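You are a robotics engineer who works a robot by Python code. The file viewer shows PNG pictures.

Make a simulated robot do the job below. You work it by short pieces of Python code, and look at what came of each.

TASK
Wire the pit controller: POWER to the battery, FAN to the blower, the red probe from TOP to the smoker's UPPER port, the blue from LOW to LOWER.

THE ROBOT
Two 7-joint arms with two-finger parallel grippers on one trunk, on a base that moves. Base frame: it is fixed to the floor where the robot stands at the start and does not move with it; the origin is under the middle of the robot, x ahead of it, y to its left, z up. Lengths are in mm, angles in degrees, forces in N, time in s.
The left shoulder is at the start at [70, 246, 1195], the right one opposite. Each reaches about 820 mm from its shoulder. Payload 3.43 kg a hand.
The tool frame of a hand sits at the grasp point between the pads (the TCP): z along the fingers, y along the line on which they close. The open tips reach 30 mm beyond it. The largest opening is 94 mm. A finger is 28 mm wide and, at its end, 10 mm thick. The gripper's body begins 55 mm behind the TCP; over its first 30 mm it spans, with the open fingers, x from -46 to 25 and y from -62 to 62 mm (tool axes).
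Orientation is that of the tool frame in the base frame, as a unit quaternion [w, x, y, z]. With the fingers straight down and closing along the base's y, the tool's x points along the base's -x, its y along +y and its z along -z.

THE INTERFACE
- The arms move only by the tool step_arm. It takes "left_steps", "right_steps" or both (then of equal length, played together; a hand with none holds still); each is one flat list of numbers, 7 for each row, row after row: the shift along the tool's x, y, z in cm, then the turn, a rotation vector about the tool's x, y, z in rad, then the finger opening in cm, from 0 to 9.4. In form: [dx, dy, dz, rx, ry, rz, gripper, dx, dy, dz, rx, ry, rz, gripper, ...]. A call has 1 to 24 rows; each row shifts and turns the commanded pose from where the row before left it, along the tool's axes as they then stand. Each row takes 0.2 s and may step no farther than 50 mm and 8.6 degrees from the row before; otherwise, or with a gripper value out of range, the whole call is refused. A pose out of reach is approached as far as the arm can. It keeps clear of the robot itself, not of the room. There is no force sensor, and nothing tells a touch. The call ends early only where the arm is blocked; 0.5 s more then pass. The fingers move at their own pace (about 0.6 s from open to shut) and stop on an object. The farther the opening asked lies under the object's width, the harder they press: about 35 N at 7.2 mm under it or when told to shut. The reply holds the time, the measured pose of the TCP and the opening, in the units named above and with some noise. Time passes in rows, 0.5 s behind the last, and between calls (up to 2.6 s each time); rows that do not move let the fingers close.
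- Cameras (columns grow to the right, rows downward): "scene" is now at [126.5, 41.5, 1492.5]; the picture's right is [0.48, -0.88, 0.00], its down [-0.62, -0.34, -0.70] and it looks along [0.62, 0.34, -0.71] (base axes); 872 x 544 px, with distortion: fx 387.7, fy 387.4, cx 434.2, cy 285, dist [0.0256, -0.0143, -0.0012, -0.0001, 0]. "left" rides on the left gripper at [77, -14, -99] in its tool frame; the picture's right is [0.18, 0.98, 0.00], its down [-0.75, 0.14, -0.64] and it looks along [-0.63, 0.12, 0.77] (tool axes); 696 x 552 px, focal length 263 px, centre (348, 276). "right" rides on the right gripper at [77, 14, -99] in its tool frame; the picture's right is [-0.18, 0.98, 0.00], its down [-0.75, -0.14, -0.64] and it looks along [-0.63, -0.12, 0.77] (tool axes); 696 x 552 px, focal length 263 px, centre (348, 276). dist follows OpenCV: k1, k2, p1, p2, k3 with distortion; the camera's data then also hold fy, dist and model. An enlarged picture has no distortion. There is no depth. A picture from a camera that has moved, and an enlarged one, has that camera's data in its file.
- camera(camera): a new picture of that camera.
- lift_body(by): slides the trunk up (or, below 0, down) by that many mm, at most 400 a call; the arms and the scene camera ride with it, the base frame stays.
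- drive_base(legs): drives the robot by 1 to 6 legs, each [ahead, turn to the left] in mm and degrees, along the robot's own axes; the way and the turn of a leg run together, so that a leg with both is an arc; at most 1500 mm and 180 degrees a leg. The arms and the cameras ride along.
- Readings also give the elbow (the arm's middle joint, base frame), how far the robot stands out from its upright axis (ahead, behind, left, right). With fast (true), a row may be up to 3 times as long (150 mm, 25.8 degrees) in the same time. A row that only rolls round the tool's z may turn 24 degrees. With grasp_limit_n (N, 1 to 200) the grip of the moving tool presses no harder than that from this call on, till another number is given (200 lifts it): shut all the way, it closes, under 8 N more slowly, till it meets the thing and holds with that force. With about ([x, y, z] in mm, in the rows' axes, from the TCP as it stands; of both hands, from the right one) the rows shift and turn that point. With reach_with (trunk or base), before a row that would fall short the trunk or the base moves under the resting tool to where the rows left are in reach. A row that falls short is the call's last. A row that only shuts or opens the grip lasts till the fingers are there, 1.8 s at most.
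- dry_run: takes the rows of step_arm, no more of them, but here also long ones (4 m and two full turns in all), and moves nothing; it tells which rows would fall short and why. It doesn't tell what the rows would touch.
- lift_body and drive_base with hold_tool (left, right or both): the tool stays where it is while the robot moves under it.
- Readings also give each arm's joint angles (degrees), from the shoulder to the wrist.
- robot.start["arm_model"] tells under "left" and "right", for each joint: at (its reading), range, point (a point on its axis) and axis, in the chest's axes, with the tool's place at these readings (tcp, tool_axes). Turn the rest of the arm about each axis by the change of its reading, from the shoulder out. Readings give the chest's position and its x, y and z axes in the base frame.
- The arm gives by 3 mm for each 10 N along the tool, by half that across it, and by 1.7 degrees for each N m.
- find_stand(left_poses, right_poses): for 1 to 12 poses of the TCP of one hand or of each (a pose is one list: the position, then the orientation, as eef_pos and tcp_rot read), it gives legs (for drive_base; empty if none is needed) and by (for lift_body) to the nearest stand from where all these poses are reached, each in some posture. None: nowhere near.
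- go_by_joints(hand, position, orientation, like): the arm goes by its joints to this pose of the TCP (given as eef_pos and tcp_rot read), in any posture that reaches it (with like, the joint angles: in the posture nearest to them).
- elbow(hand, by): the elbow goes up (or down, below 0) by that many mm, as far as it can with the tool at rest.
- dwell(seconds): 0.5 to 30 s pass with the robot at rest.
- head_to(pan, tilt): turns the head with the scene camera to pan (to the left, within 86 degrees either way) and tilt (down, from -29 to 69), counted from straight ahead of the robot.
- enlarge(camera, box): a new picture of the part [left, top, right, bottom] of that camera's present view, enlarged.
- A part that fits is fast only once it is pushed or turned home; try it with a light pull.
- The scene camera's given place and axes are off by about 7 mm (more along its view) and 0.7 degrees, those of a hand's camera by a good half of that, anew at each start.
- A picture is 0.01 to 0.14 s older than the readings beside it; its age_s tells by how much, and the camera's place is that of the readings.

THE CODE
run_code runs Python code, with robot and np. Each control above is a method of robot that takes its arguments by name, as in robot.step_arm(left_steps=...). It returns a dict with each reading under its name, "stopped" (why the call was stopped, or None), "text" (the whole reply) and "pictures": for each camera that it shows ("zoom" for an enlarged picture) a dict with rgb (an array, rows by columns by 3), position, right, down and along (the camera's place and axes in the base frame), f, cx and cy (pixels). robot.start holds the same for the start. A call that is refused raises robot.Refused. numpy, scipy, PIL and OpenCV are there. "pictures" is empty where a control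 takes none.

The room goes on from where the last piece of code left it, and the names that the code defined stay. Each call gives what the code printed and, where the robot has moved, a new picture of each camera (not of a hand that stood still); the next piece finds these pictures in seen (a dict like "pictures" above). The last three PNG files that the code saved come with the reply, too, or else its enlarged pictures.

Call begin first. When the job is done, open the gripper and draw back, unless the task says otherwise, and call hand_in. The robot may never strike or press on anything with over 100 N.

Request:
begin()

```text
The code runs in /workdir/runs/start0.
clock: 0.0
left_eef_pos: [412.1, 446.8, 1290.1]
left_tcp_rot: [0.0, 0.001, 1.0, 0.0]
left_opening: 94.3
left_joint angles: [167.1, -7.6, -42.3, 89.0, 47.0, -104.4, -9.0]
left_elbow: [157.5, 229.6, 1471.3]
right_eef_pos: [358.0, -11.8, 1280.2]
right_tcp_rot: [-0.001, 0.0, 1.0, 0.0]
right_opening: 94.0
right_joint angles: [136.7, 21.7, 86.7, 96.1, 92.4, 122.8, -145.7]
right_elbow: [260.8, -324.9, 1399.8]
trunk travel left (down, up): [-775.0, 65.0]
robot x, y, heading: [-0.3, 0.8, 0.1]
stands out: [463.0, 272.0, 508.0, 387.0]
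chest position: [0.2, 0.4, 1195.5]
chest axes: [[1.0, 0.0, -0.0001], [0.0, 1.0, -0.0001], [0.0001, 0.0001, 1.0]]
head pan, tilt: [28.5, 45.2]
at 0 s; pictures: scene, right, left
```

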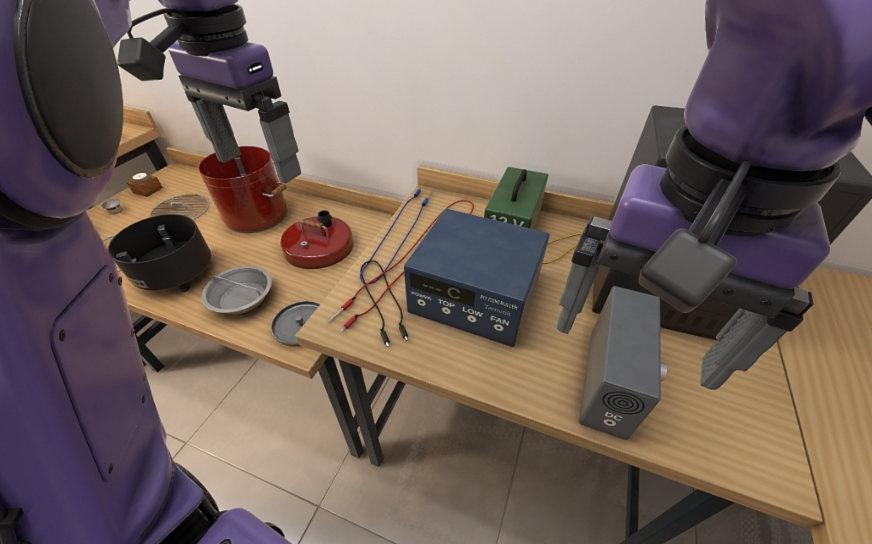

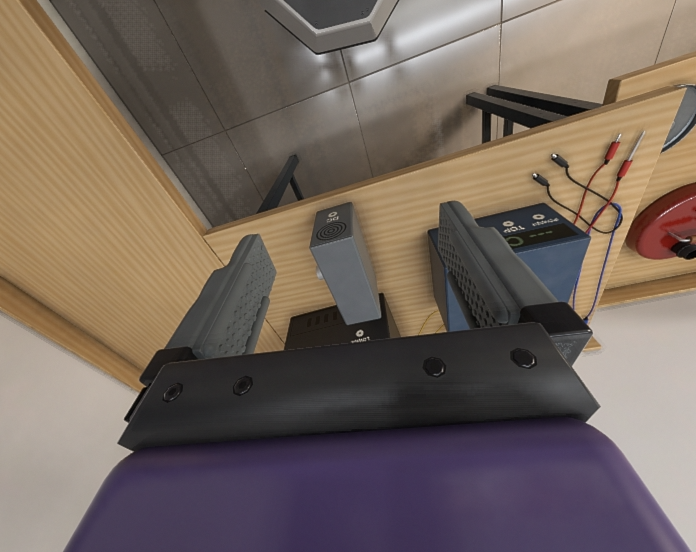

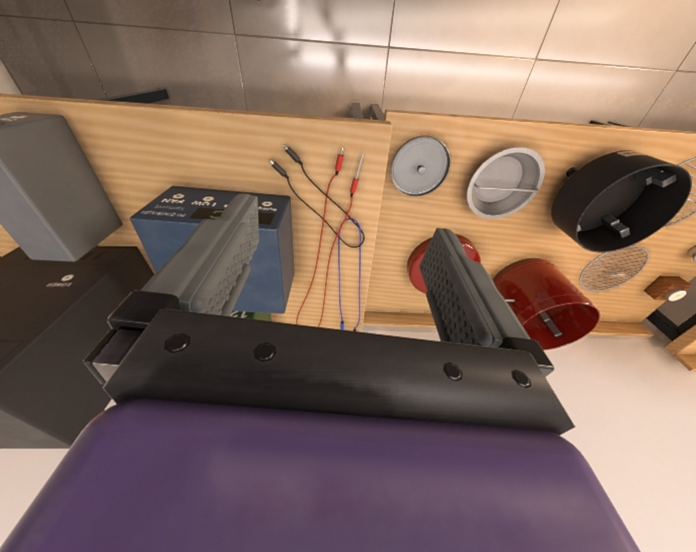

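```python
print(robot.start.keys())
print(robot.start['arm_model'])
for k,v in robot.start['pictures'].items():
    print(k,{a:b for a,b in v.items() if a!='rgb'})
z1=robot.enlarge(camera='scene',box=[300,170,580,360])
z2=robot.enlarge(camera='scene',box=[480,140,760,330])
```

```text
dict_keys(['stopped', 'text', 'clock', 'left_eef_pos', 'left_tcp_rot', 'left_opening', 'left_joint angles', 'left_elbow', 'right_eef_pos', 'right_tcp_rot', 'right_opening', 'right_joint angles', 'right_elbow', 'trunk travel left (down, up)', 'robot x, y, heading', 'stands out', 'chest position', 'chest axes', 'head pan, tilt', 'pictures', 'arm_model'])
{'left': {'at': [167.08, -7.55, -42.31, 89.03, 47.04, -104.41, -8.99], 'range': [[-66.0, 170.0], [-23.0, 147.0], [-147.0, 147.0], [2.0, 144.0], [-164.0, 164.0], [-164.0, 164.0], [-172.0, 172.0]], 'point': [[69.9, 177.0, 0.1], [69.9, 246.2, 0.1], [89.1, 234.8, 84.0], [156.0, 227.9, 277.5], [241.8, 294.8, 299.5], [411.1, 446.1, 285.3], [411.1, 446.1, 230.3]], 'axis': [[0.0, -1.0, -0.0001], [-0.9747, 0.0, 0.2234], [-0.2215, 0.1315, -0.9663], [-0.6345, 0.733, 0.2452], [-0.7442, -0.665, 0.0626], [0.1346, -0.8557, 0.4997], [-0.0006, -0.0006, 1.0]], 'slides': [False, False, False, False, False, False, False], 'tcp': [411.2, 446.2, 95.3], 'tool_axes': [[-1.0, 0.0005, -0.0006], [0.0005, 1.0, 0.0006], [0.0006, 0.0006, -1.0]]}, 'right': {'at': [136.7, 21.74, 86.73, 96.14, 92.4, 122.79, -145.68], 'range': [[-66.0, 170.0], [-23.0, 147.0], [-147.0, 147.0], [2.0, 144.0], [-164.0, 164.0], [-164.0, 164.0], [-172.0, 172.0]], 'point': [[69.9, -177.2, 0.1], [69.9, -246.4, 0.1], [125.2, -278.6, 58.8], [263.0, -326.1, 202.6], [306.9, -231.2, 240.0], [358.1, -12.5, 275.6], [358.0, -12.4, 220.6]], 'axis': [[0.0, -1.0, -0.0001], [0.7279, 0.0001, -0.6857], [0.637, -0.3704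, 0.6761], [-0.7122, 0.0529, 0.7], [0.2252, 0.9617, 0.1565], [-0.4884, 0.7157, -0.4992], [-0.0007, 0.0008, -1.0]], 'slides': [False, False, False, False, False, False, False], 'tcp': [358.0, -12.3, 85.6], 'tool_axes': [[-1.0, 0.0002, 0.0007], [0.0002, 1.0, 0.0008], [-0.0007, 0.0008, -1.0]]}}
scene {'position': array([ 126.5,   41.5, 1492.5]), 'right': array([ 0.4767, -0.8791,  0.    ]), 'down': array([-0.6236, -0.3382, -0.7048]), 'along': array([ 0.6196,  0.336 , -0.7094]), 'f': 387.7, 'cx': 434.2, 'cy': 285.0, 'fy': 387.4, 'dist': array([ 0.0256, -0.0143, -0.0012, -0.0001,  0.    ]), 'model': 'radial', 'age_s': 0.023}
right {'position': array([ 282. ,    2.7, 1379. ]), 'right': array([ 1.845e-01,  9.829e-01, -4.000e-04]), 'down': array([ 0.7531, -0.1412,  0.6426]), 'along': array([ 0.6315, -0.1189, -0.7662]), 'f': 263.4, 'cx': 348.0, 'cy': 276.0, 'age_s': 0.04}
left {'position': array([ 333.8,  432.2, 1388.9]), 'right': array([-1.844e-01,  9.829e-01,  8.000e-04]), 'down': array([0.7536, 0.1409, 0.642 ]), 'along': array([ 0.6309,  0.1189, -0.7667]), 'f': 263.4, 'cx': 348.0, 'cy': 276.0, 'age_s': 0.046}
at 0 s; pictures: 002_zoom.png, 003_zoom.png
```

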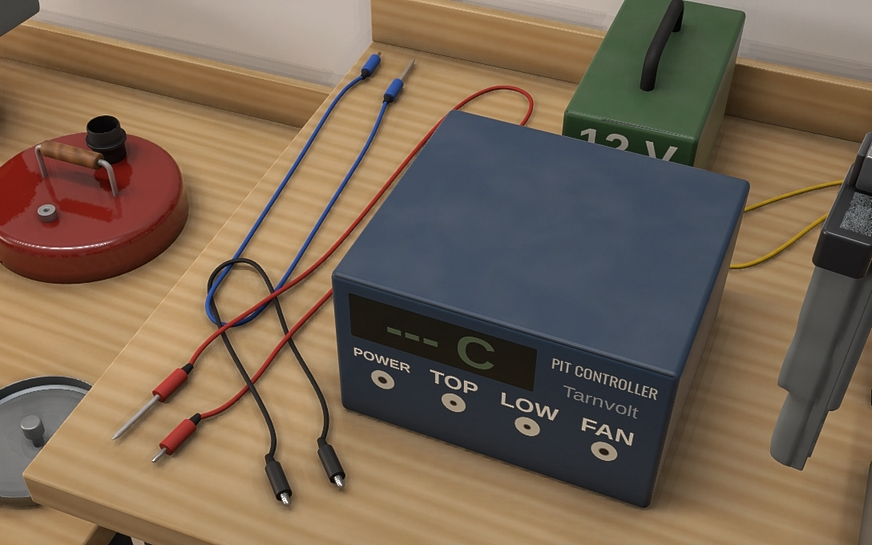

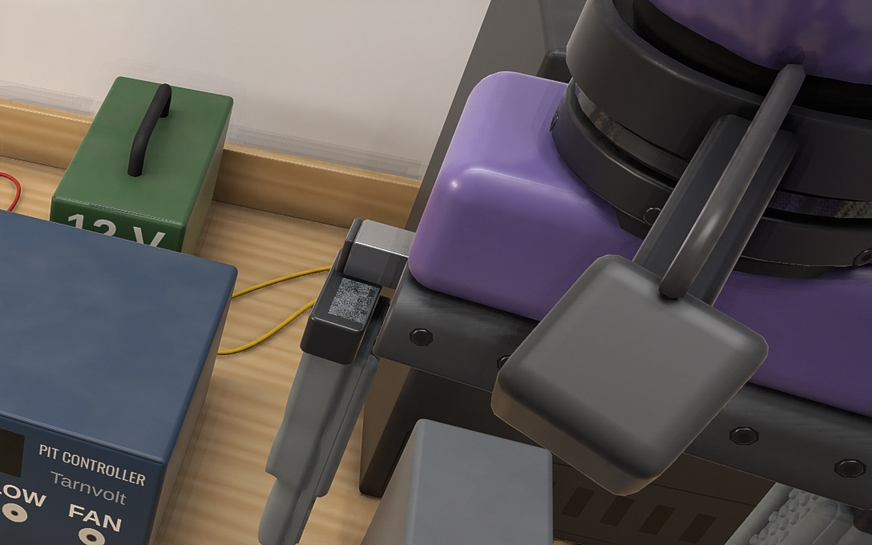

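```python
import cv2, json
from PIL import Image
from scipy.spatial.transform import Rotation as Rot
np.set_printoptions(precision=1,suppress=True,linewidth=160)
def ray(p,u,v):
    fx=p['f'];fy=p.get('fy',fx)
    if p.get('dist') is not None and np.any(p['dist']):
        K=np.array([[fx,0,p['cx']],[0,fy,p['cy']],[0,0,1.]])
        x,y=cv2.undistortPoints(np.array([[[u,v]]],float),K,np.array(p['dist'],float))[0,0]
    else:
        x=(u-p['cx'])/fx;y=(v-p['cy'])/fy
    d=np.array(p['along'])+x*np.array(p['right'])+y*np.array(p['down'])
    return np.array(p['position'],float),d/np.linalg.norm(d)
def proj(p,P):
    d=np.array(P,float)-p['position']
    x,y,z=d@p['right'],d@p['down'],d@p['along']
    fx=p['f'];fy=p.get('fy',fx)
    if p.get('dist') is not None and np.any(p['dist']):
        K=np.array([[fx,0,p['cx']],[0,fy,p['cy']],[0,0,1.]])
        return cv2.projectPoints(np.array([[x,y,z]]),np.zeros(3),np.zeros(3),K,np.array(p['dist'],float))[0][0,0]
    return np.array([p['cx']+fx*x/z,p['cy']+fy*y/z])
def tri(*obs):
    A=np.zeros((3,3));b=np.zeros(3);rs=[]
    for p,u,v in obs:
        o,d=ray(p,u,v);M=np.eye(3)-np.outer(d,d);A+=M;b+=M@o;rs.append((o,d))
    X=np.linalg.solve(A,b)
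    return X,np.array([np.linalg.norm(np.cross(X-o,d)) for o,d in rs])
def onz(p,u,v,z):
    o,d=ray(p,u,v);return o+d*(z-o[2])/d[2]
def onplane(p,u,v,P0,n):
    o,d=ray(p,u,v);return o+d*((np.array(P0)-o)@n)/(d@n)
S0=robot.start['pictures']
Z1=z1['pictures']['zoom'];Z2=z2['pictures']['zoom']
print({a:b for a,b in Z1.items() if a!='rgb'})
print('red probe tip',tri((Z1,113,438),(S0['left'],363,154),(S0['right'],644,131)))
print('red plug tip',tri((Z1,154,461),(S0['left'],343,148),(S0['right'],620,135)))
print('blk1',tri((Z1,288,503),(S0['left'],285,146),(S0['right'],552,155)))
print('blk2',tri((Z1,342,487),(S0['left'],271,161),(S0['right'],532,174)))
print('POWER',tri((Z1,382,379),(S0['left'],267,204),(S0['right'],539,217)))
print('DC',tri((S0['scene'],610,422),(S0['right'],333,214)))
print('ctrl top front left',tri((Z1,333,274),(S0['left'],290,199),(S0['right'],590,235)))
print('table corner',tri((Z1,25,478),(S0['left'],391,124),(S0['right'],686,87)))
```

```text
{'position': array([ 126.5,   41.5, 1492.5]), 'right': array([ 0.5, -0.9,  0. ]), 'down': array([-0.6, -0.3, -0.7]), 'along': array([ 0.6,  0.3, -0.7]), 'f': 1113.4, 'cx': 419.3, 'cy': 329.3, 'age_s': 0.023}
red probe tip (array([471.2, 484.5, 866.6]), array([4. , 4.4, 5. ]))
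red plug tip (array([468.9, 445.8, 866.8]), array([4.5, 5.5, 6.4]))
blk1 (array([484.2, 341.1, 865.6]), array([3.3, 4.1, 5.1]))
blk2 (array([515.5, 315.8, 863.3]), array([2.7, 3. , 4.5]))
POWER (array([580.7, 319. , 912.6]), array([3.6, 3.2, 6. ]))
DC (array([534. , -77.5, 858.1]), array([0.2, 0.2]))
ctrl top front left (array([561.7, 358.5, 991.6]), array([18. , 38.8, 21.2]))
table corner (array([415.7, 521.8, 860.9]), array([5.7, 5.4, 5.5]))
at 0 s; pictures: none, as the robot has not moved
```

```python
sc=S0['scene']
for nm,uv in dict(tc=(297,338),tr=(815,524),tback=(418,185),ctl_fl=(408,315),ctl_fr=(514,347),bl_fl=(580,420),bl_fr=(626,439),sm_fl=(594,310)).items():
    print(nm,onz(sc,*uv,860))
def q2R(q): return Rot.from_quat([q[1],q[2],q[3],q[0]]).as_matrix()
def R2q(R):
    x,y,z,w=Rot.from_matrix(R).as_quat(); return [w,x,y,z]
ST={'last':robot.start}
GR={'left':9.4,'right':9.4}
def upd(r):
    if 'left_eef_pos' in r: ST['last']=r
    return r
def pose(h):
    r=ST['last'];return np.array(r[h+'_eef_pos'],float),q2R(r[h+'_tcp_rot'])
def mkrows(p0,R0,p1,R1,g,step=40,ang=7.5,n=None):
    rv=Rot.from_matrix(R0.T@R1).as_rotvec()
    if n is None: n=max(1,int(np.ceil(max(np.linalg.norm(p1-p0)/step,np.degrees(np.linalg.norm(rv))/ang))))
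    rows=[];R=R0.copy()
    for i in range(n):
        d=R.T@((p1-p0)/n)/10
        rows.append(list(d)+list(rv/n)+[g])
        R=R@Rot.from_rotvec(rv/n).as_matrix()
    return rows
def show(r,h=None):
    for hh in ([h] if h else ['left','right']):
        p=np.array(r[hh+'_eef_pos']);R=q2R(r[hh+'_tcp_rot'])
        print(hh,p,'z',np.round(R[:,2],3).tolist(),'y',np.round(R[:,1],3).tolist(),'open',r[hh+'_opening'],'J',np.round(r[hh+'_joint angles']).tolist(),'elb',np.round(r[hh+'_elbow']).tolist())
    if r['stopped']: print('STOPPED',r['stopped'])
def send(h,rows,**kw):
    r=None
    for i in range(0,len(rows),24):
        r=upd(robot.step_arm(**{h+'_steps':[float(x) for row in rows[i:i+24] for x in row]},**kw))
        if r['stopped']: print('STOP',r['stopped']);break
    return r
def move(h,p1=None,R1=None,g=None,step=40,ang=7.5,quiet=False,**kw):
    p0,R0=pose(h)
    if p1 is None:p1=p0
    if R1 is None:R1=R0
    if g is not None:GR[h]=g
    r=send(h,mkrows(p0,R0,np.array(p1,float),R1,GR[h],step,ang),**kw)
    if not quiet: show(r,h)
    return r
r=move('right',[260,-330,1300])
print(r['text'])
r=upd(robot.head_to(pan=3,tilt=42))
```

```text
tc [414.1 512.5 860. ]
tr [ 515.  -362.3  860. ]
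tback [1037.3  592.3  860. ]
ctl_fl [572.8 347.2 860. ]
ctl_fr [601.9 119.4 860. ]
bl_fl [512.1 -31.7 860. ]
bl_fr [ 515.3 -105.5  860. ]
sm_fl [776.    2.3 860. ]
right [ 291.2 -221.6 1294.9] z [-0.002, 0.0, -1.0] y [0.0, 1.0, 0.0] open 94.0 J [169.0, 59.0, 61.0, 120.0, 91.0, 138.0, -173.0] elb [116.0, -478.0, 1362.0]
clock: 2.5
left_eef_pos: [412.2, 446.8, 1290.0]
left_tcp_rot: [0.0, 0.001, 1.0, 0.0]
left_opening: 94.3
left_joint angles: [167.1, -7.5, -42.3, 89.0, 47.0, -104.5, -9.0]
left_elbow: [157.5, 229.6, 1471.3]
right_eef_pos: [291.2, -221.6, 1294.9]
right_tcp_rot: [-0.001, 0.0, 1.0, 0.0]
right_opening: 94.0
right_joint angles: [169.0, 58.9, 61.2, 120.1, 90.9, 137.7, -172.8]
right_elbow: [116.2, -477.5, 1362.1]
right hand out of reach, approached as far as the arm can: row 7 (row 7: joint 1, 7 at its end (1 is at the shoulder); short by 37.0 mm and 0.0 degrees)
right joints allow a turn about the tool's z of: [340.0, 0.0]
trunk travel left (down, up): [-775.0, 65.0]
robot x, y, heading: [-0.3, 0.8, 0.1]
stands out: [463.0, 272.0, 508.0, 555.0]
chest position: [0.2, 0.3, 1195.3]
chest axes: [[1.0, 0.0, -0.0001], [0.0, 1.0, 0.0], [0.0001, 0.0, 1.0]]
head pan, tilt: [28.5, 45.2]
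at 4 s; pictures: scene, right
```

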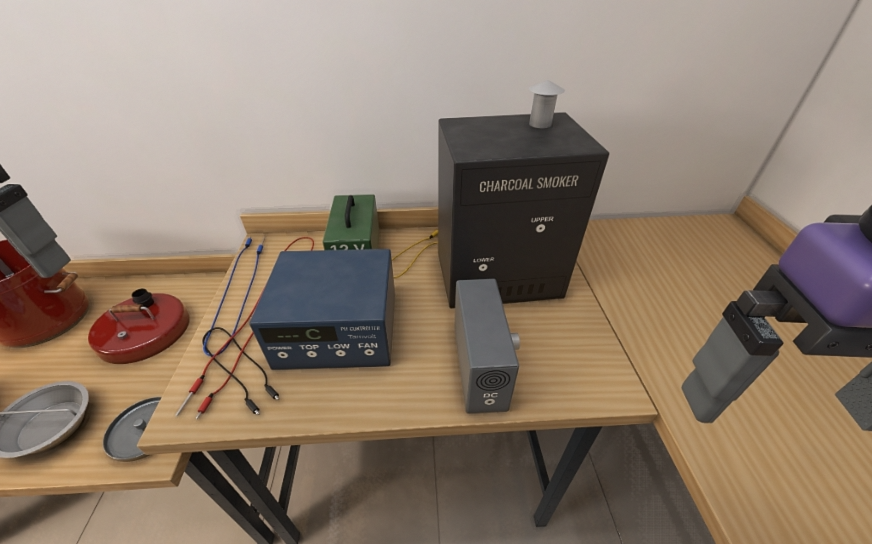

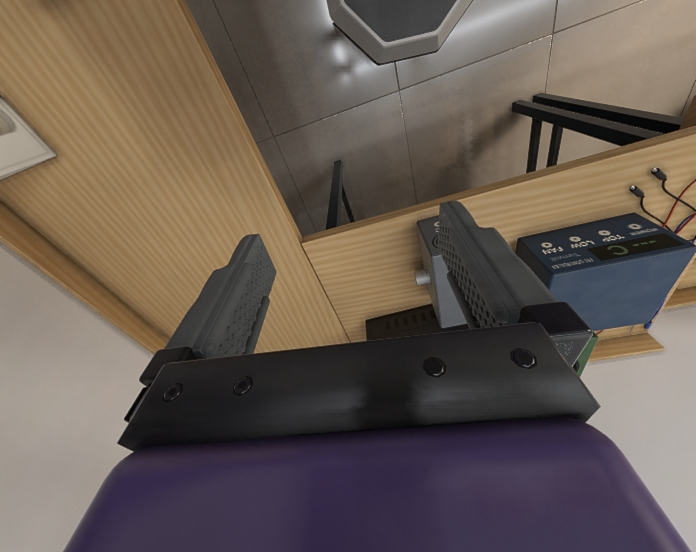

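```python
S1=dict(seen)
Z3=robot.enlarge(camera='scene',box=[290,170,470,290])['pictures']['zoom']
Z4=robot.enlarge(camera='scene',box=[420,170,640,430])['pictures']['zoom']
Z5=robot.enlarge(camera='scene',box=[150,220,410,430])['pictures']['zoom']
```

```text
at 4 s; pictures: 007_zoom.png, 008_zoom.png, 009_zoom.png
```

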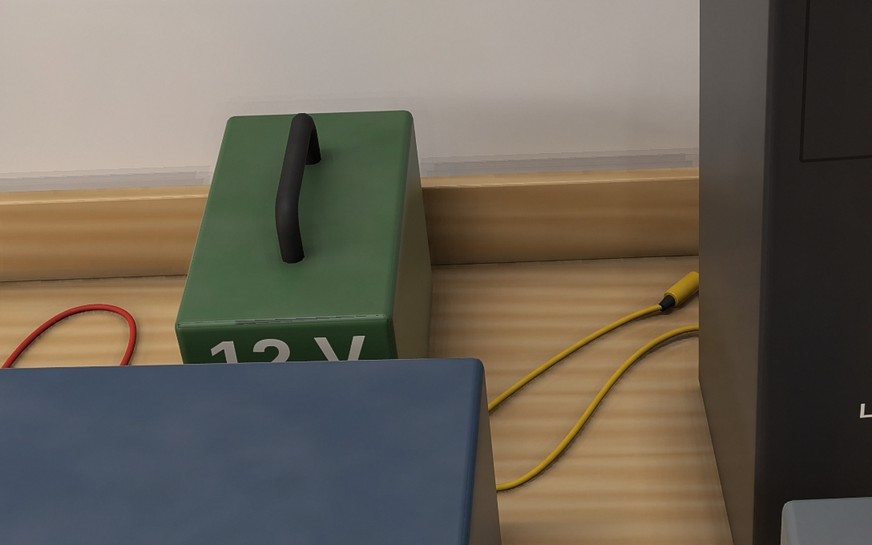

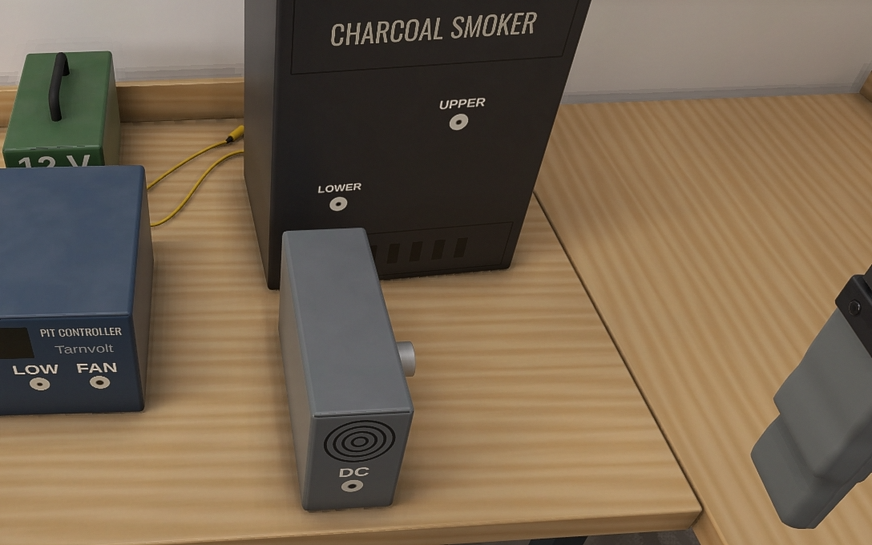

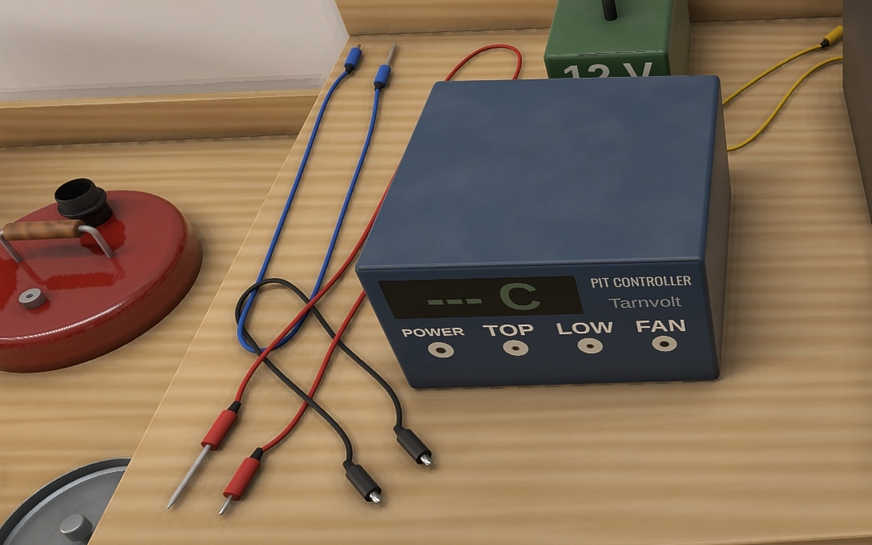

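```python
print({a:b for a,b in S1['scene'].items() if a!='rgb'})
zt=860
for nm,(p,u,v) in dict(ctl_fl=(Z5,414,389),ctl_fr=(Z5,719,380),blue_plug=(Z5,353,59),blue_probe=(Z5,383,76),bluetip=(Z5,395,44),red_loop=(Z5,497,44),blue_loop=(Z5,262,350),blk_loop=(Z5,275,279),
   yel=(Z3,682,290),yel2=(Z3,699,328),yel3=(Z3,497,488),yel4=(Z3,490,410),back=(Z3,560,260),batt_br=(Z3,432,290),sm_fl=(Z4,270,289),sm_fr=(Z4,511,268),sm_bl=(Z3,700,378),bl_fl=(Z4,306,511),bl_fr=(Z4,392,505),tr=(Z4,703,512)).items():
    print(nm,onz(p,u,v,zt))
fl=onz(Z5,414,389,zt);fr=onz(Z5,719,380,zt)
e=(fl-fr)/np.linalg.norm(fl-fr);n=np.array([e[1],-e[0],0]);print(n*100)
for nm,uv in dict(tl=(357,268),tr=(703,261),P=(440,350),T=(515,348),L=(590,346),F=(664,344)).items(): print(nm,onplane(Z5,*uv,fl,n))
H=onplane(Z5,357,268,fl,n)[2]
print('back',onz(Z5,437,82,H),onz(Z5,718,75,H))
a=onz(Z4,270,289,zt);b=onz(Z4,511,268,zt);e=(a-b)/np.linalg.norm(a-b);n2=np.array([e[1],-e[0],0]);print(n2*100)
print('UP',onplane(Z4,459,122,a,n2),'LO',onplane(Z4,338,204,a,n2),'top',onplane(S1['scene'],453,163,a,n2))
a=onz(Z4,306,511,zt);b=onz(Z4,392,505,zt);e=(a-b)/np.linalg.norm(a-b);n2=np.array([e[1],-e[0],0]);print(n2*100)
print('DC',onplane(Z4,352,486,a,n2),'top',onplane(Z4,313,416,a,n2))
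Hb=onplane(Z4,313,416,a,n2)[2];print(onz(Z4,283,231,Hb),onz(Z4,365,228,Hb))
for z in (960,980,1000): print('batt top',z,onz(Z3,176,325,z),onz(Z3,392,317,z),onz(Z3,412,111,z),onz(Z3,229,117,z))
print('base',onz(S0['right'],316,53,250),onz(S0['right'],379,37,250),onz(S1['right'],380,63,250),onz(S1['right'],436,51,250))
print(tri((S0['right'],316,53),(S1['right'],380,63)),tri((S0['right'],379,37),(S1['right'],436,51)))
```

```text
{'position': array([ 139.6,    4.7, 1497.2]), 'right': array([ 0.1, -1. ,  0. ]), 'down': array([-0.7, -0. , -0.7]), 'along': array([ 0.7,  0. , -0.7]), 'f': 387.7, 'cx': 434.2, 'cy': 285.0, 'fy': 387.4, 'dist': array([ 0., -0., -0., -0.,  0.]), 'model': 'radial', 'age_s': 0.024}
ctl_fl [579.9 347.4 860. ]
ctl_fr [600.5 116.8 860. ]
blue_plug [996.2 567.8 860. ]
blue_probe [968.  523.8 860. ]
bluetip [1026.1  533.2  860. ]
red_loop [1032.   421.4  860. ]
blue_loop [609.9 480.5 860. ]
blk_loop [683.3 504.9 860. ]
yel [1066.7   53.9  860. ]
yel2 [1026.3   41.3  860. ]
yel3 [870.  145.7 860. ]
yel4 [938.7 158.9 860. ]
back [1096.4  134.5  860. ]
batt_br [1058.3  211.9  860. ]
sm_fl [770.3   0.8 860. ]
sm_fr [ 818.1 -270.1  860. ]
sm_bl [975.7  38.3 860. ]
bl_fl [505.5 -35.8 860. ]
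bl_fr [ 515.1 -109.8  860. ]
tr [ 522.6 -374.5  860. ]
[99.6  8.9  0. ]
tl [579.9 347.9 995.9]
tr [600.5 117.5 993.8]
P [582.7 316.  906.2]
T [587.6 261.9 906. ]
L [592.4 207.5 905.8]
F [597.2 153.6 905.7]
back [785.6 365.5 995.9] [807.5 135.9 995.9]
[98.5 17.4  0. ]
UP [ 800.9 -172.4 1063.9] LO [781.9 -64.5 974.1] top [ 769.4    6.3 1210.2]
[99.2 12.9  0. ]
DC [510.2 -71.9 894.9] top [505.2 -33.2 995.7]
[712.7  -8.8 995.7] [721.  -85.5 995.7]
batt top 960 [875.3 307.3 960. ] [888.4 196.3 960. ] [1104.9  222.2  960. ] [1091.6  332.7  960. ]
batt top 980 [847.9 296.  980. ] [860.5 189.2 980. ] [1069.   214.1  980. ] [1056.2  320.5  980. ]
batt top 1000 [ 820.5  284.7 1000. ] [ 832.6  182.1 1000. ] [1033.  206. 1000.] [1020.7  308.3 1000. ]
base [257.4 -99.6 250. ] [256.8 107.2 250. ] [ 253.  -105.5  250. ] [256.4  79.6 250. ]
(array([ 255.4, -102.6,  213.1]), array([1.3, 1.3])) (array([257.7, 119.8,  96.3]), array([4.7, 4.7]))
at 4 s; pictures: none, as the robot has not moved
```

```python
def dry(h,p1,R1=None):
    p0,R0=pose(h)
    if R1 is None:R1=R0
    rows=mkrows(p0,R0,np.array(p1,float),R1,GR[h],step=100,ang=20)
    r=robot.dry_run(**{h+'_steps':[float(x) for row in rows for x in row]})
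    print(r['text'])
    return r
dry('left',[700,270,1160])
r=move('left',[600,330,1230])
S2=robot.camera(camera='left')['pictures']['left']
r=move('left',[700,270,1160])
```

```text
left hand would fall short: row 4 (row 4: the arm is stretched; short by 32.0 mm and 0.0 degrees; no clear posture reaches the last pose from here; it does with the base 100.0 mm ahead and 0.0 to the left; it does with the tool turned by [21.0, -21.0, 0.0] degrees about the base axes; with reach_with the robot looks for a place from which the rows are in reach)
left [ 599.3  330.  1232.3] z [-0.002, 0.0, -1.0] y [0.002, 1.0, -0.0] open 94.3 J [139.0, -5.0, -28.0, 54.0, 56.0, -109.0, 16.0] elb [279.0, 233.0, 1395.0]
left [ 670.9  291.7 1179.4] z [0.0, 0.002, -1.0] y [0.002, 1.0, 0.002] open 94.3 J [112.0, 2.0, -22.0, 12.0, 64.0, -126.0, 38.0] elb [349.0, 268.0, 1278.0]
at 7 s; pictures: scene, left
```

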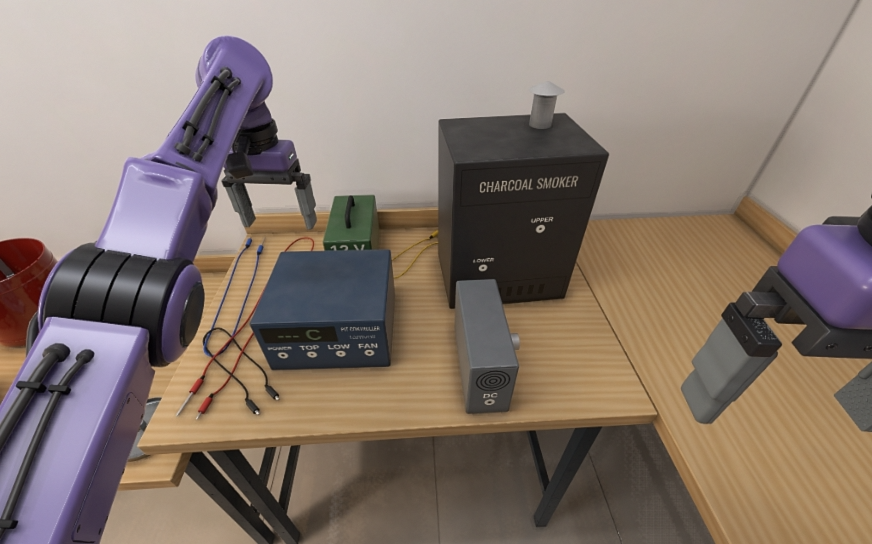

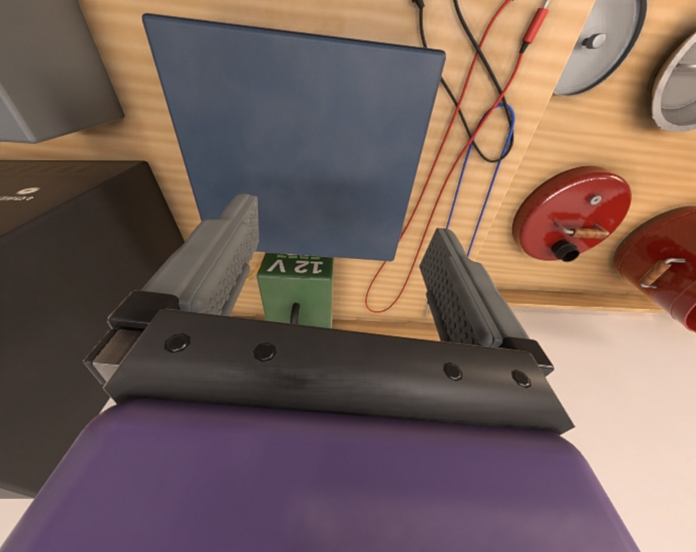

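```python
S3=dict(seen)
print(tri((Z3,176,325),(S3['left'],333,280)),tri((Z3,392,317),(S3['left'],258,277)))
print(tri((Z5,437,82),(S3['left'],394,260)),tri((Z5,357,268),(S3['left'],445,52)),tri((Z5,703,261),(S3['left'],143,15)))
r=move('left',[450,380,1250])
r=upd(robot.head_to(pan=0,tilt=69))
print(r['text'])
```

```text
(array([863.9, 303.8, 967.1]), array([1.4, 1.4])) (array([871.4, 191.5, 973.1]), array([0.8, 0.8]))
(array([798.1, 377.5, 984.2]), array([4.4, 4.4])) (array([577.7, 351. , 997.7]), array([4.1, 4.1])) (array([599. , 117.7, 994.8]), array([0.6, 0.6]))
left [ 447.9  378.7 1252.6] z [0.004, 0.0, -1.0] y [0.0, 1.0, 0.0] open 94.3 J [165.0, -14.0, -35.0, 94.0, 50.0, -98.0, -6.0] elb [169.0, 194.0, 1465.0]
clock: 10.4
left_eef_pos: [447.8, 378.6, 1252.7]
left_tcp_rot: [-0.001, 0.001, 1.0, 0.0]
left_opening: 94.3
left_joint angles: [164.6, -14.0, -35.1, 93.8, 50.2, -98.0, -5.5]
left_elbow: [169.0, 193.8, 1465.2]
right_eef_pos: [291.4, -221.6, 1294.8]
right_tcp_rot: [-0.001, 0.0, 1.0, 0.0]
right_opening: 94.0
right_joint angles: [168.9, 59.0, 61.2, 120.2, 90.9, 137.6, -172.7]
right_elbow: [114.7, -481.3, 1359.2]
trunk travel left (down, up): [-775.0, 65.0]
robot x, y, heading: [-0.3, 0.8, 0.1]
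stands out: [495.0, 272.0, 441.0, 556.0]
chest position: [0.8, 0.5, 1195.2]
chest axes: [[1.0, 0.0, -0.0002], [0.0, 1.0, 0.0001], [0.0002, -0.0001, 1.0]]
head pan, tilt: [-0.1, 68.7]
at 10 s; pictures: scene, left
```

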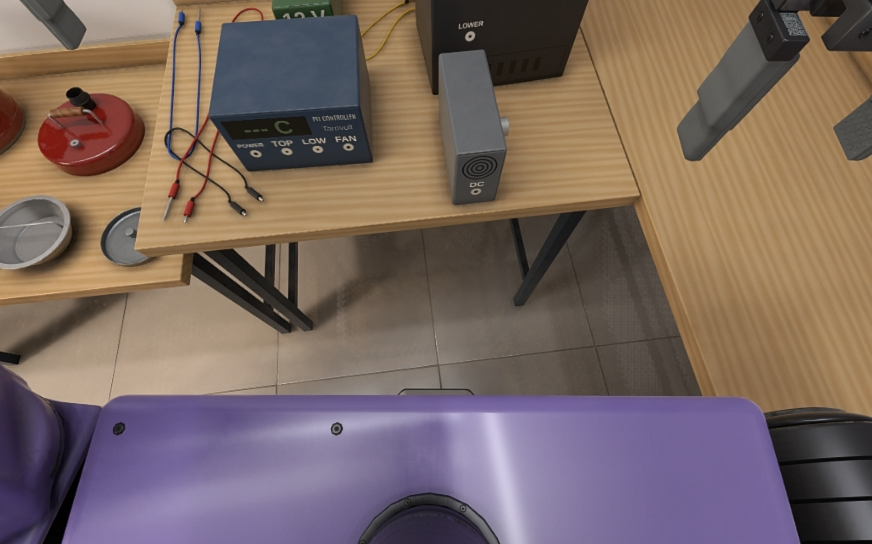

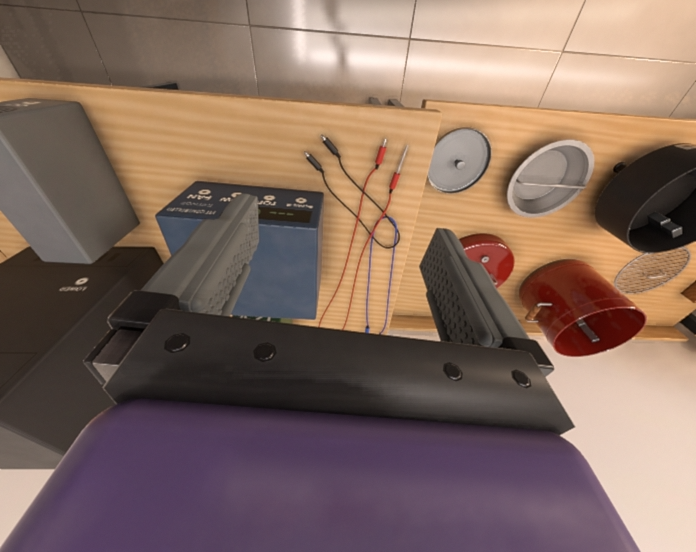

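```python
S4=dict(seen);sc=S4['scene']
print(sc['position'])
for nm,uv in dict(tr=(640,197),side1=(636,205),side2=(700,390),side1t=(645,205),side2t=(712,390),tl=(136,247),lt=(183,284),lt2=(0,298)).items(): print(nm,onz(sc,*uv,860))
for nm,uv in dict(l1=(308,329),l2=(285,332),r=(520,305)).items(): print(nm,onz(sc,*uv,0))
for z in (1240,1260,1280): print('chest front',onz(sc,436,396,z),onz(sc,105,400,z))
print(tri((sc,308,329),(S1['right'],514,107)),tri((sc,520,305),(S1['right'],337,161)))
print(onz(S1['right'],302,241,860),onz(S1['right'],178,0,860))
im=Image.fromarray(S1['right']['rgb']).crop((150,0,696,260)).resize((1092,520),Image.LANCZOS);im.save('a.png')
```

```text
[ 109.2   -0.2 1462.4]
tr [ 515.2 -374.1  860. ]
side1 [ 498.3 -363.8  860. ]
side2 [ 174.7 -397.9  860. ]
side1t [ 498.2 -379.8  860. ]
side2t [ 174.8 -415.7  860. ]
tl [414.2 511.  860. ]
lt [346.1 415.5 860. ]
lt2 [321.2 707.1 860. ]
l1 [497.2 487.5   0. ]
l2 [485.5 574.3   0. ]
r [ 594.2 -340.7    0. ]
chest front [ 130.    -1.2 1240. ] [ 128.4  179.7 1240. ]
chest front [ 128.1   -1.1 1260. ] [ 126.7  163.5 1260. ]
chest front [ 126.3   -1.  1280. ] [ 125.   147.3 1280. ]
(array([520.3, 504.1, -36.1]), array([13.5, 13.5])) (array([ 602.6, -341.1,   -8.5]), array([5.6, 5.6]))
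[ 526.7 -377.8  860. ] [ 110.8 -432.1  860. ]
at 10 s; pictures: a.png
```

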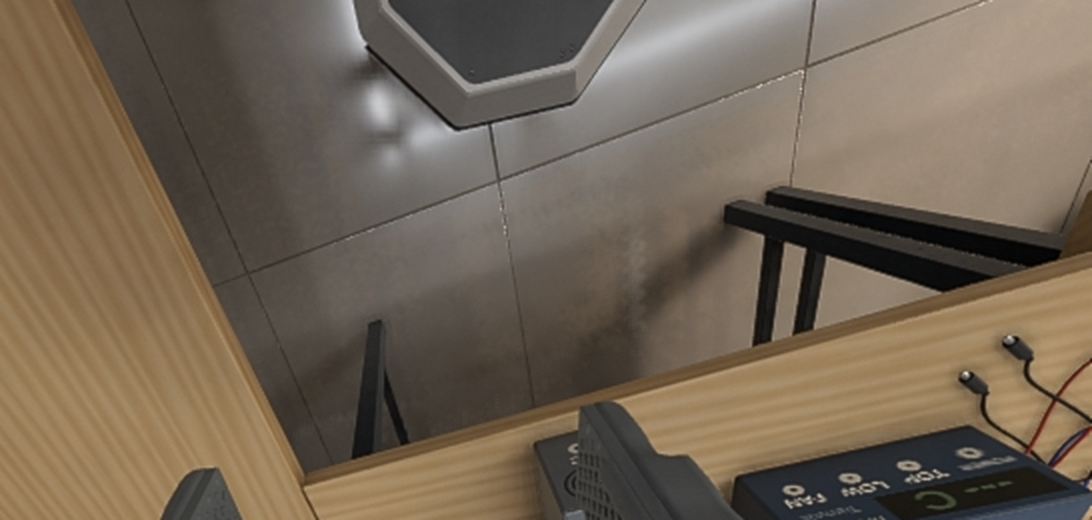

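```python
r=upd(robot.drive_base(legs=[[0,20],[215,0],[0,-13.5]]))
print(r['text'])
r=upd(robot.head_to(pan=5,tilt=52))
```

```text
clock: 14.8
left_eef_pos: [602.0, 501.0, 1253.2]
left_tcp_rot: [0.0, -0.056, 0.998, 0.0]
left_opening: 94.3
left_joint angles: [164.7, -13.9, -35.1, 93.8, 50.1, -98.0, -5.5]
left_elbow: [343.4, 282.7, 1466.4]
right_eef_pos: [512.3, -114.2, 1295.0]
right_tcp_rot: [-0.002, -0.055, 0.998, 0.001]
right_opening: 94.0
right_joint angles: [168.9, 59.2, 61.2, 120.2, 90.9, 137.6, -172.3]
right_elbow: [369.2, -394.5, 1359.3]
trunk travel left (down, up): [-775.0, 65.0]
robot x, y, heading: [201.9, 75.9, 6.5]
stands out: [496.0, 272.0, 441.0, 556.0]
chest position: [198.9, 73.7, 1194.5]
chest axes: [[0.9936, 0.1131, -0.0005], [-0.1131, 0.9936, -0.0003], [0.0005, 0.0004, 1.0]]
head pan, tilt: [-0.1, 68.7]
at 16 s; pictures: scene, right, left
```

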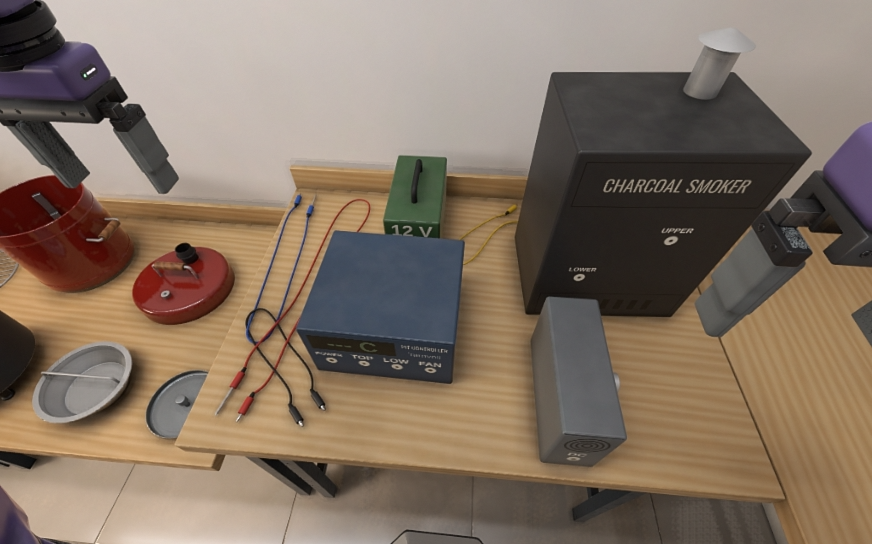

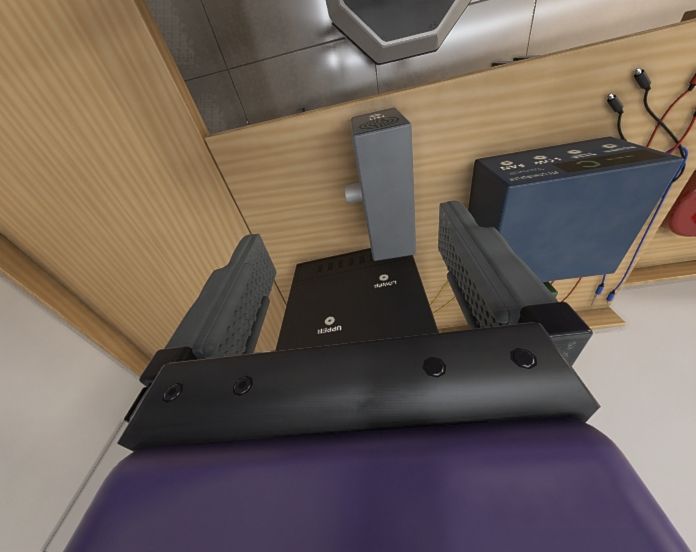

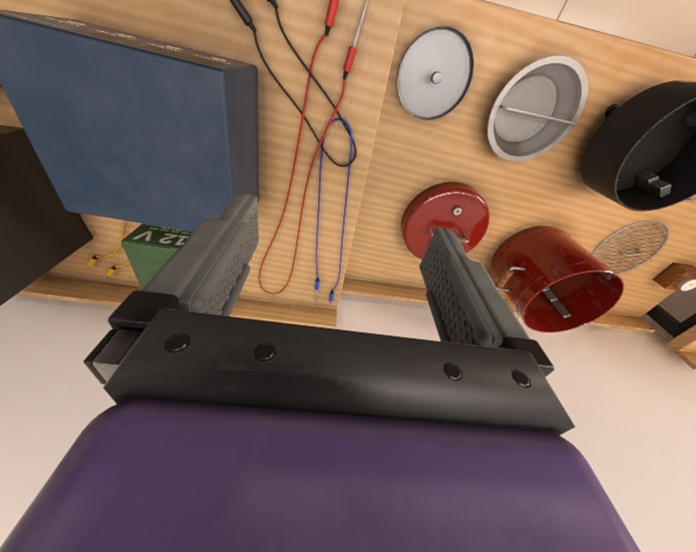

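```python
S5=dict(seen)
def Rtool(yaw,tilt=0,flip=False):
    # yaw: heading of 'forward'; tilt: fingers lean forward by tilt; flip: camera on the forward/top side
    a=np.radians(yaw);t=np.radians(tilt)
    f=np.array([np.cos(a),np.sin(a),0]);u=np.array([0,0,1.])
    z=f*np.sin(t)-u*np.cos(t)
    x=-(f*np.cos(t)+u*np.sin(t))
    if flip:x=-x
    return np.column_stack([x,np.cross(z,x),z])
dry('left',[820,290,1130],Rtool(6.5,0))
r=move('left',[820,290,1130],Rtool(6.5,0))
S6=robot.camera(camera='left')['pictures']['left']
```

```text
every row is in reach
left [ 819.3  292.5 1127.4] z [0.0, 0.0, -1.0] y [-0.112, 0.994, 0.0] open 94.3 J [128.0, -14.0, -6.0, 49.0, 42.0, -96.0, 33.0] elb [487.0, 289.0, 1346.0]
at 18 s; pictures: scene, left
```

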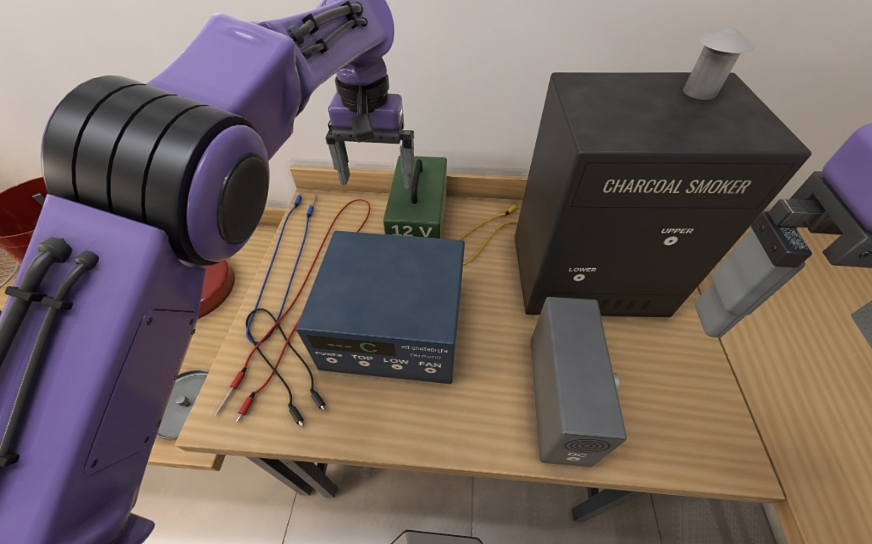

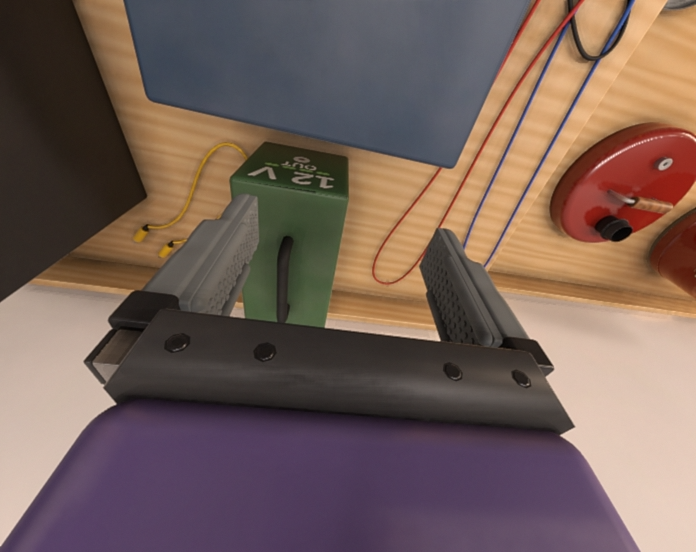

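```python
Z6=robot.enlarge(camera='left',box=[210,110,380,245])['pictures']['zoom']
Z7=robot.enlarge(camera='left',box=[110,130,290,275])['pictures']['zoom']
Z8=robot.enlarge(camera='scene',box=[200,340,345,435])['pictures']['zoom']
```

```text
at 18 s; pictures: 025_zoom.png, 026_zoom.png, 027_zoom.png
```

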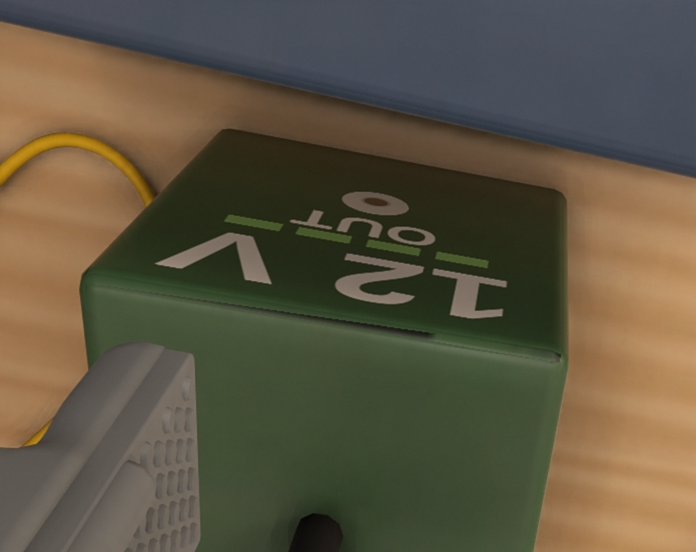

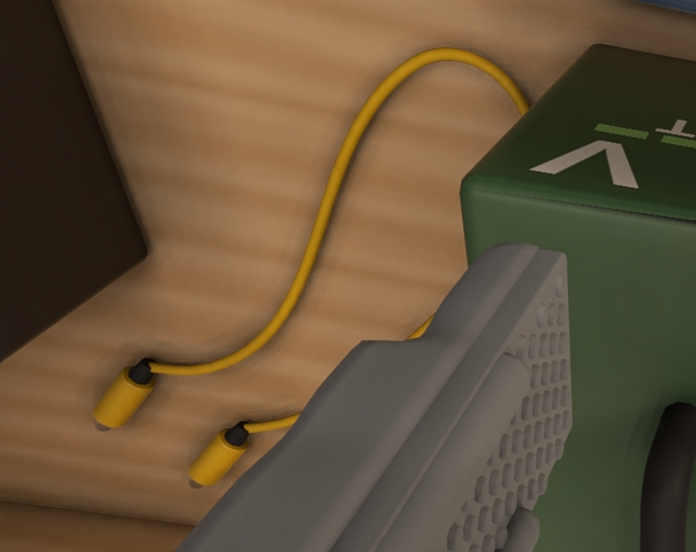

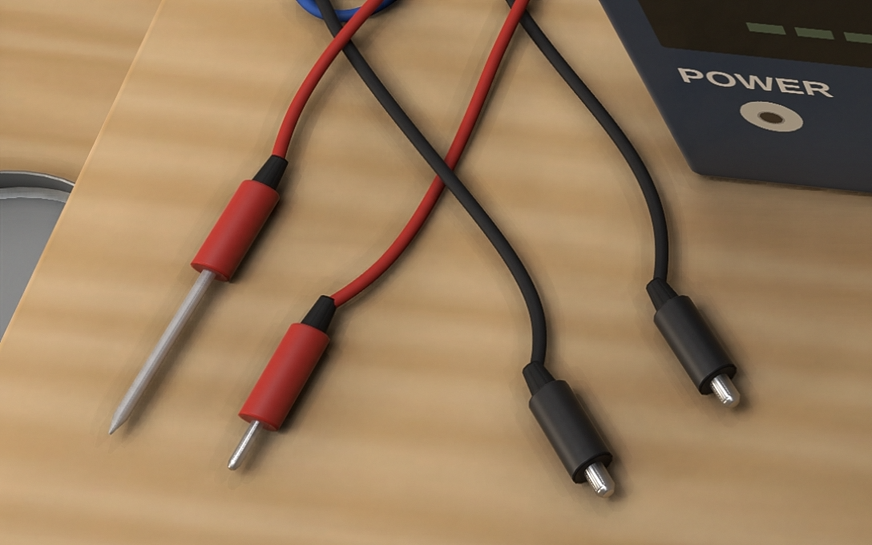

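```python
zt=860
a=onz(Z6,224,129,zt);b=onz(Z6,566,191,zt);print('batt bottom',a,b)
e=(b-a)/np.linalg.norm(a-b);n=np.array([e[1],-e[0],0]);print(n*100)
print('top',onplane(Z6,82,282,a,n),onplane(Z6,567,359,a,n),'OUT',onplane(Z6,375,202,a,n),onplane(Z6,343,198,a,n),onplane(Z6,408,207,a,n))
print('ctl back',onz(S6,147,99,995),onz(S6,455,168,995))
print('ctl back tri',tri((S6,147,99),(S5['scene'],464,240)),tri((S6,455,168),(S5['scene'],333,231)))
print('batt tri',tri((Z6,82,282),(S5['scene'],441,223)),tri((Z6,567,359),(S5['scene'],384,220)))
def L(p,pts,z=862):
    P=np.array([onz(p,u,v,z) for u,v in pts]);return np.linalg.norm(np.diff(P,axis=0),axis=1).sum()
print('black',L(Z5,[(349,462),(344,437),(310,402),(265,360),(243,330),(238,305),(250,287),(275,279),(298,290),(322,322),(360,360),(392,392),(400,427)]))
print('blue',L(Z5,[(347,72),(322,100),(297,180),(268,260),(244,310),(240,335),(255,350),(280,345),(305,318),(330,260),(360,170),(379,92)]))
print('red',L(S5['left'],[(346,76),(340,105),(322,145),(308,205),(298,262),(290,287),(275,294),(262,286),(261,268),(280,220),(295,170),(305,100),(313,60),(327,35)]))
print('yel1',L(Z7,[(150,368),(200,368),(250,348),(290,300),(320,230),(355,130),(400,70),(445,54),(490,65),(525,110)]),onz(Z7,525,110,862), 'yel2',L(Z3,[(662,306),(600,333),(540,370),(490,410)]))
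print('yel plugs',onz(Z7,140,378,867),onz(Z7,107,418,867),onz(Z7,234,441,867),onz(Z7,202,476,867))
for nm,pts in dict(rp=[(112,433),(209,271),(261,188),(279,158)],rj=[(232,467),(256,422),(310,330),(327,299)],b1=[(608,493),(593,467),(549,390),(534,365)],b2=[(733,404),(718,377),(673,304),(656,281)]).items():
    P=np.array([onz(Z8,u,v,867) for u,v in pts]);print(nm,P.round(1).tolist(),np.linalg.norm(np.diff(P,axis=0),axis=1))
print('dia',L(Z8,[(530,402),(569,381)],867),L(Z8,[(588,480),(607,470)],867),L(Z8,[(150,355),(163,362)],867),L(Z8,[(239,444),(249,449)],867),L(Z8,[(289,324),(330,338)],867))
```

```text
batt bottom [855.  192.2 860. ] [841.3 298.8 860. ]
[99.2 12.7  0. ]
top [854.8 193.2 991.7] [841.3 298.7 990.4] OUT [848.3 244.2 904.1] [849.4 235.4 905.6] [847.1 253.4 903.4]
ctl back [810.5 135.3 995. ] [787.6 376.8 995. ]
ctl back tri (array([808.8, 138. , 997.1]), array([1.6, 1.6])) (array([788.4, 376.2, 991.5]), array([2.1, 2.1]))
batt tri (array([860.4, 189.5, 979.4]), array([0.3, 0.3])) (array([846.9, 298.8, 978.4]), array([1.6, 1.6]))
black 458.21186344526853
blue 728.9944675272482
red 1040.7576568621412
yel1 235.3523571386331 [882.5 171.9 862. ] yel2 144.88284113705117
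yel plugs [1032.4   30.1  867. ] [1057.2   13.6  867. ] [1054.1   62.8  867. ] [1077.9   47.3  867. ]
rp [[471.2, 477.8, 867.0], [520.0, 475.5, 867.0], [547.0, 473.6, 867.0], [557.1, 473.2, 867.0]] [48.9 27.1 10. ]
rj [[469.2, 440.3, 867.0], [482.0, 440.1, 867.0], [509.5, 438.1, 867.0], [519.0, 437.8, 867.0]] [12.8 27.6  9.5]
b1 [[483.2, 336.0, 867.0], [489.0, 342.9, 867.0], [506.8, 363.8, 867.0], [512.7, 371.0, 867.0]] [ 9.  27.4  9.3]
b2 [[513.3, 311.6, 867.0], [519.7, 318.6, 867.0], [537.5, 339.3, 867.0], [543.1, 346.8, 867.0]] [ 9.5 27.3  9.4]
dia 11.345578677182477 5.389501291834645 4.821571091474013 3.4851884027557447 13.581206118778882
at 18 s; pictures: none, as the robot has not moved
```

```python
print('LOWER',tri((Z4,338,204),(S5['scene'],579,277),(S5['right'],383,278)))
print('UPPER',tri((Z4,459,122),(S5['scene'],671,240.5),(S5['right'],330,321)))
print('blower back L',tri((Z4,283,231),(S5['scene'],547,297),(S5['right'],416,256)))
print('blower back R',tri((Z4,365,228),(S5['scene'],598,300),(S5['right'],372,259)))
print('blower front L',tri((Z4,313,416),(S5['scene'],559,435),(S5['right'],411,123)))
print('blower front R',tri((Z4,414,411),(S5['scene'],627,439),(S5['right'],355,134)))
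dry('left',[870,200,1130],Rtool(6.5,0))
r=move('left',[860,190,1130],Rtool(6.5,0))
S7=robot.camera(camera='left')['pictures']['left']
Z9=robot.enlarge(camera='left',box=[200,60,520,310])['pictures']['zoom']
```

```text
LOWER (array([792.6, -64.3, 968.1]), array([2.5, 4.1, 6.5]))
UPPER (array([ 811.1, -173.7, 1060.3]), array([2.8, 4.5, 7.2]))
blower back L (array([721.7,  -7. , 991.3]), array([3.2, 5.3, 8.3]))
blower back R (array([730.7, -86.3, 987.8]), array([0.8, 2.4, 2.9]))
blower front L (array([508.3, -29.7, 989. ]), array([4.2, 4.2, 2.3]))
blower front R (array([ 515.3, -106.6,  994.3]), array([2.5, 0.7, 2.3]))
left hand would fall short: row 2 (row 2: the arm is stretched; short by 46.0 mm and 0.0 degrees; no clear posture reaches the last pose from here; it does with the base 100.0 mm ahead and 0.0 to the left; it does with the tool turned by [3.0, -30.0, 0.0] degrees about the base axes; with reach_with the robot looks for a place from which the rows are in reach)
left [ 846.2  222.6 1129.7] z [0.002, 0.0, -1.0] y [-0.112, 0.994, -0.0] open 94.3 J [109.0, -16.0, -3.0, 12.0, 48.0, -118.0, 55.0] elb [521.0, 280.0, 1256.0]
at 20 s; pictures: scene, left, 031_zoom.png
```

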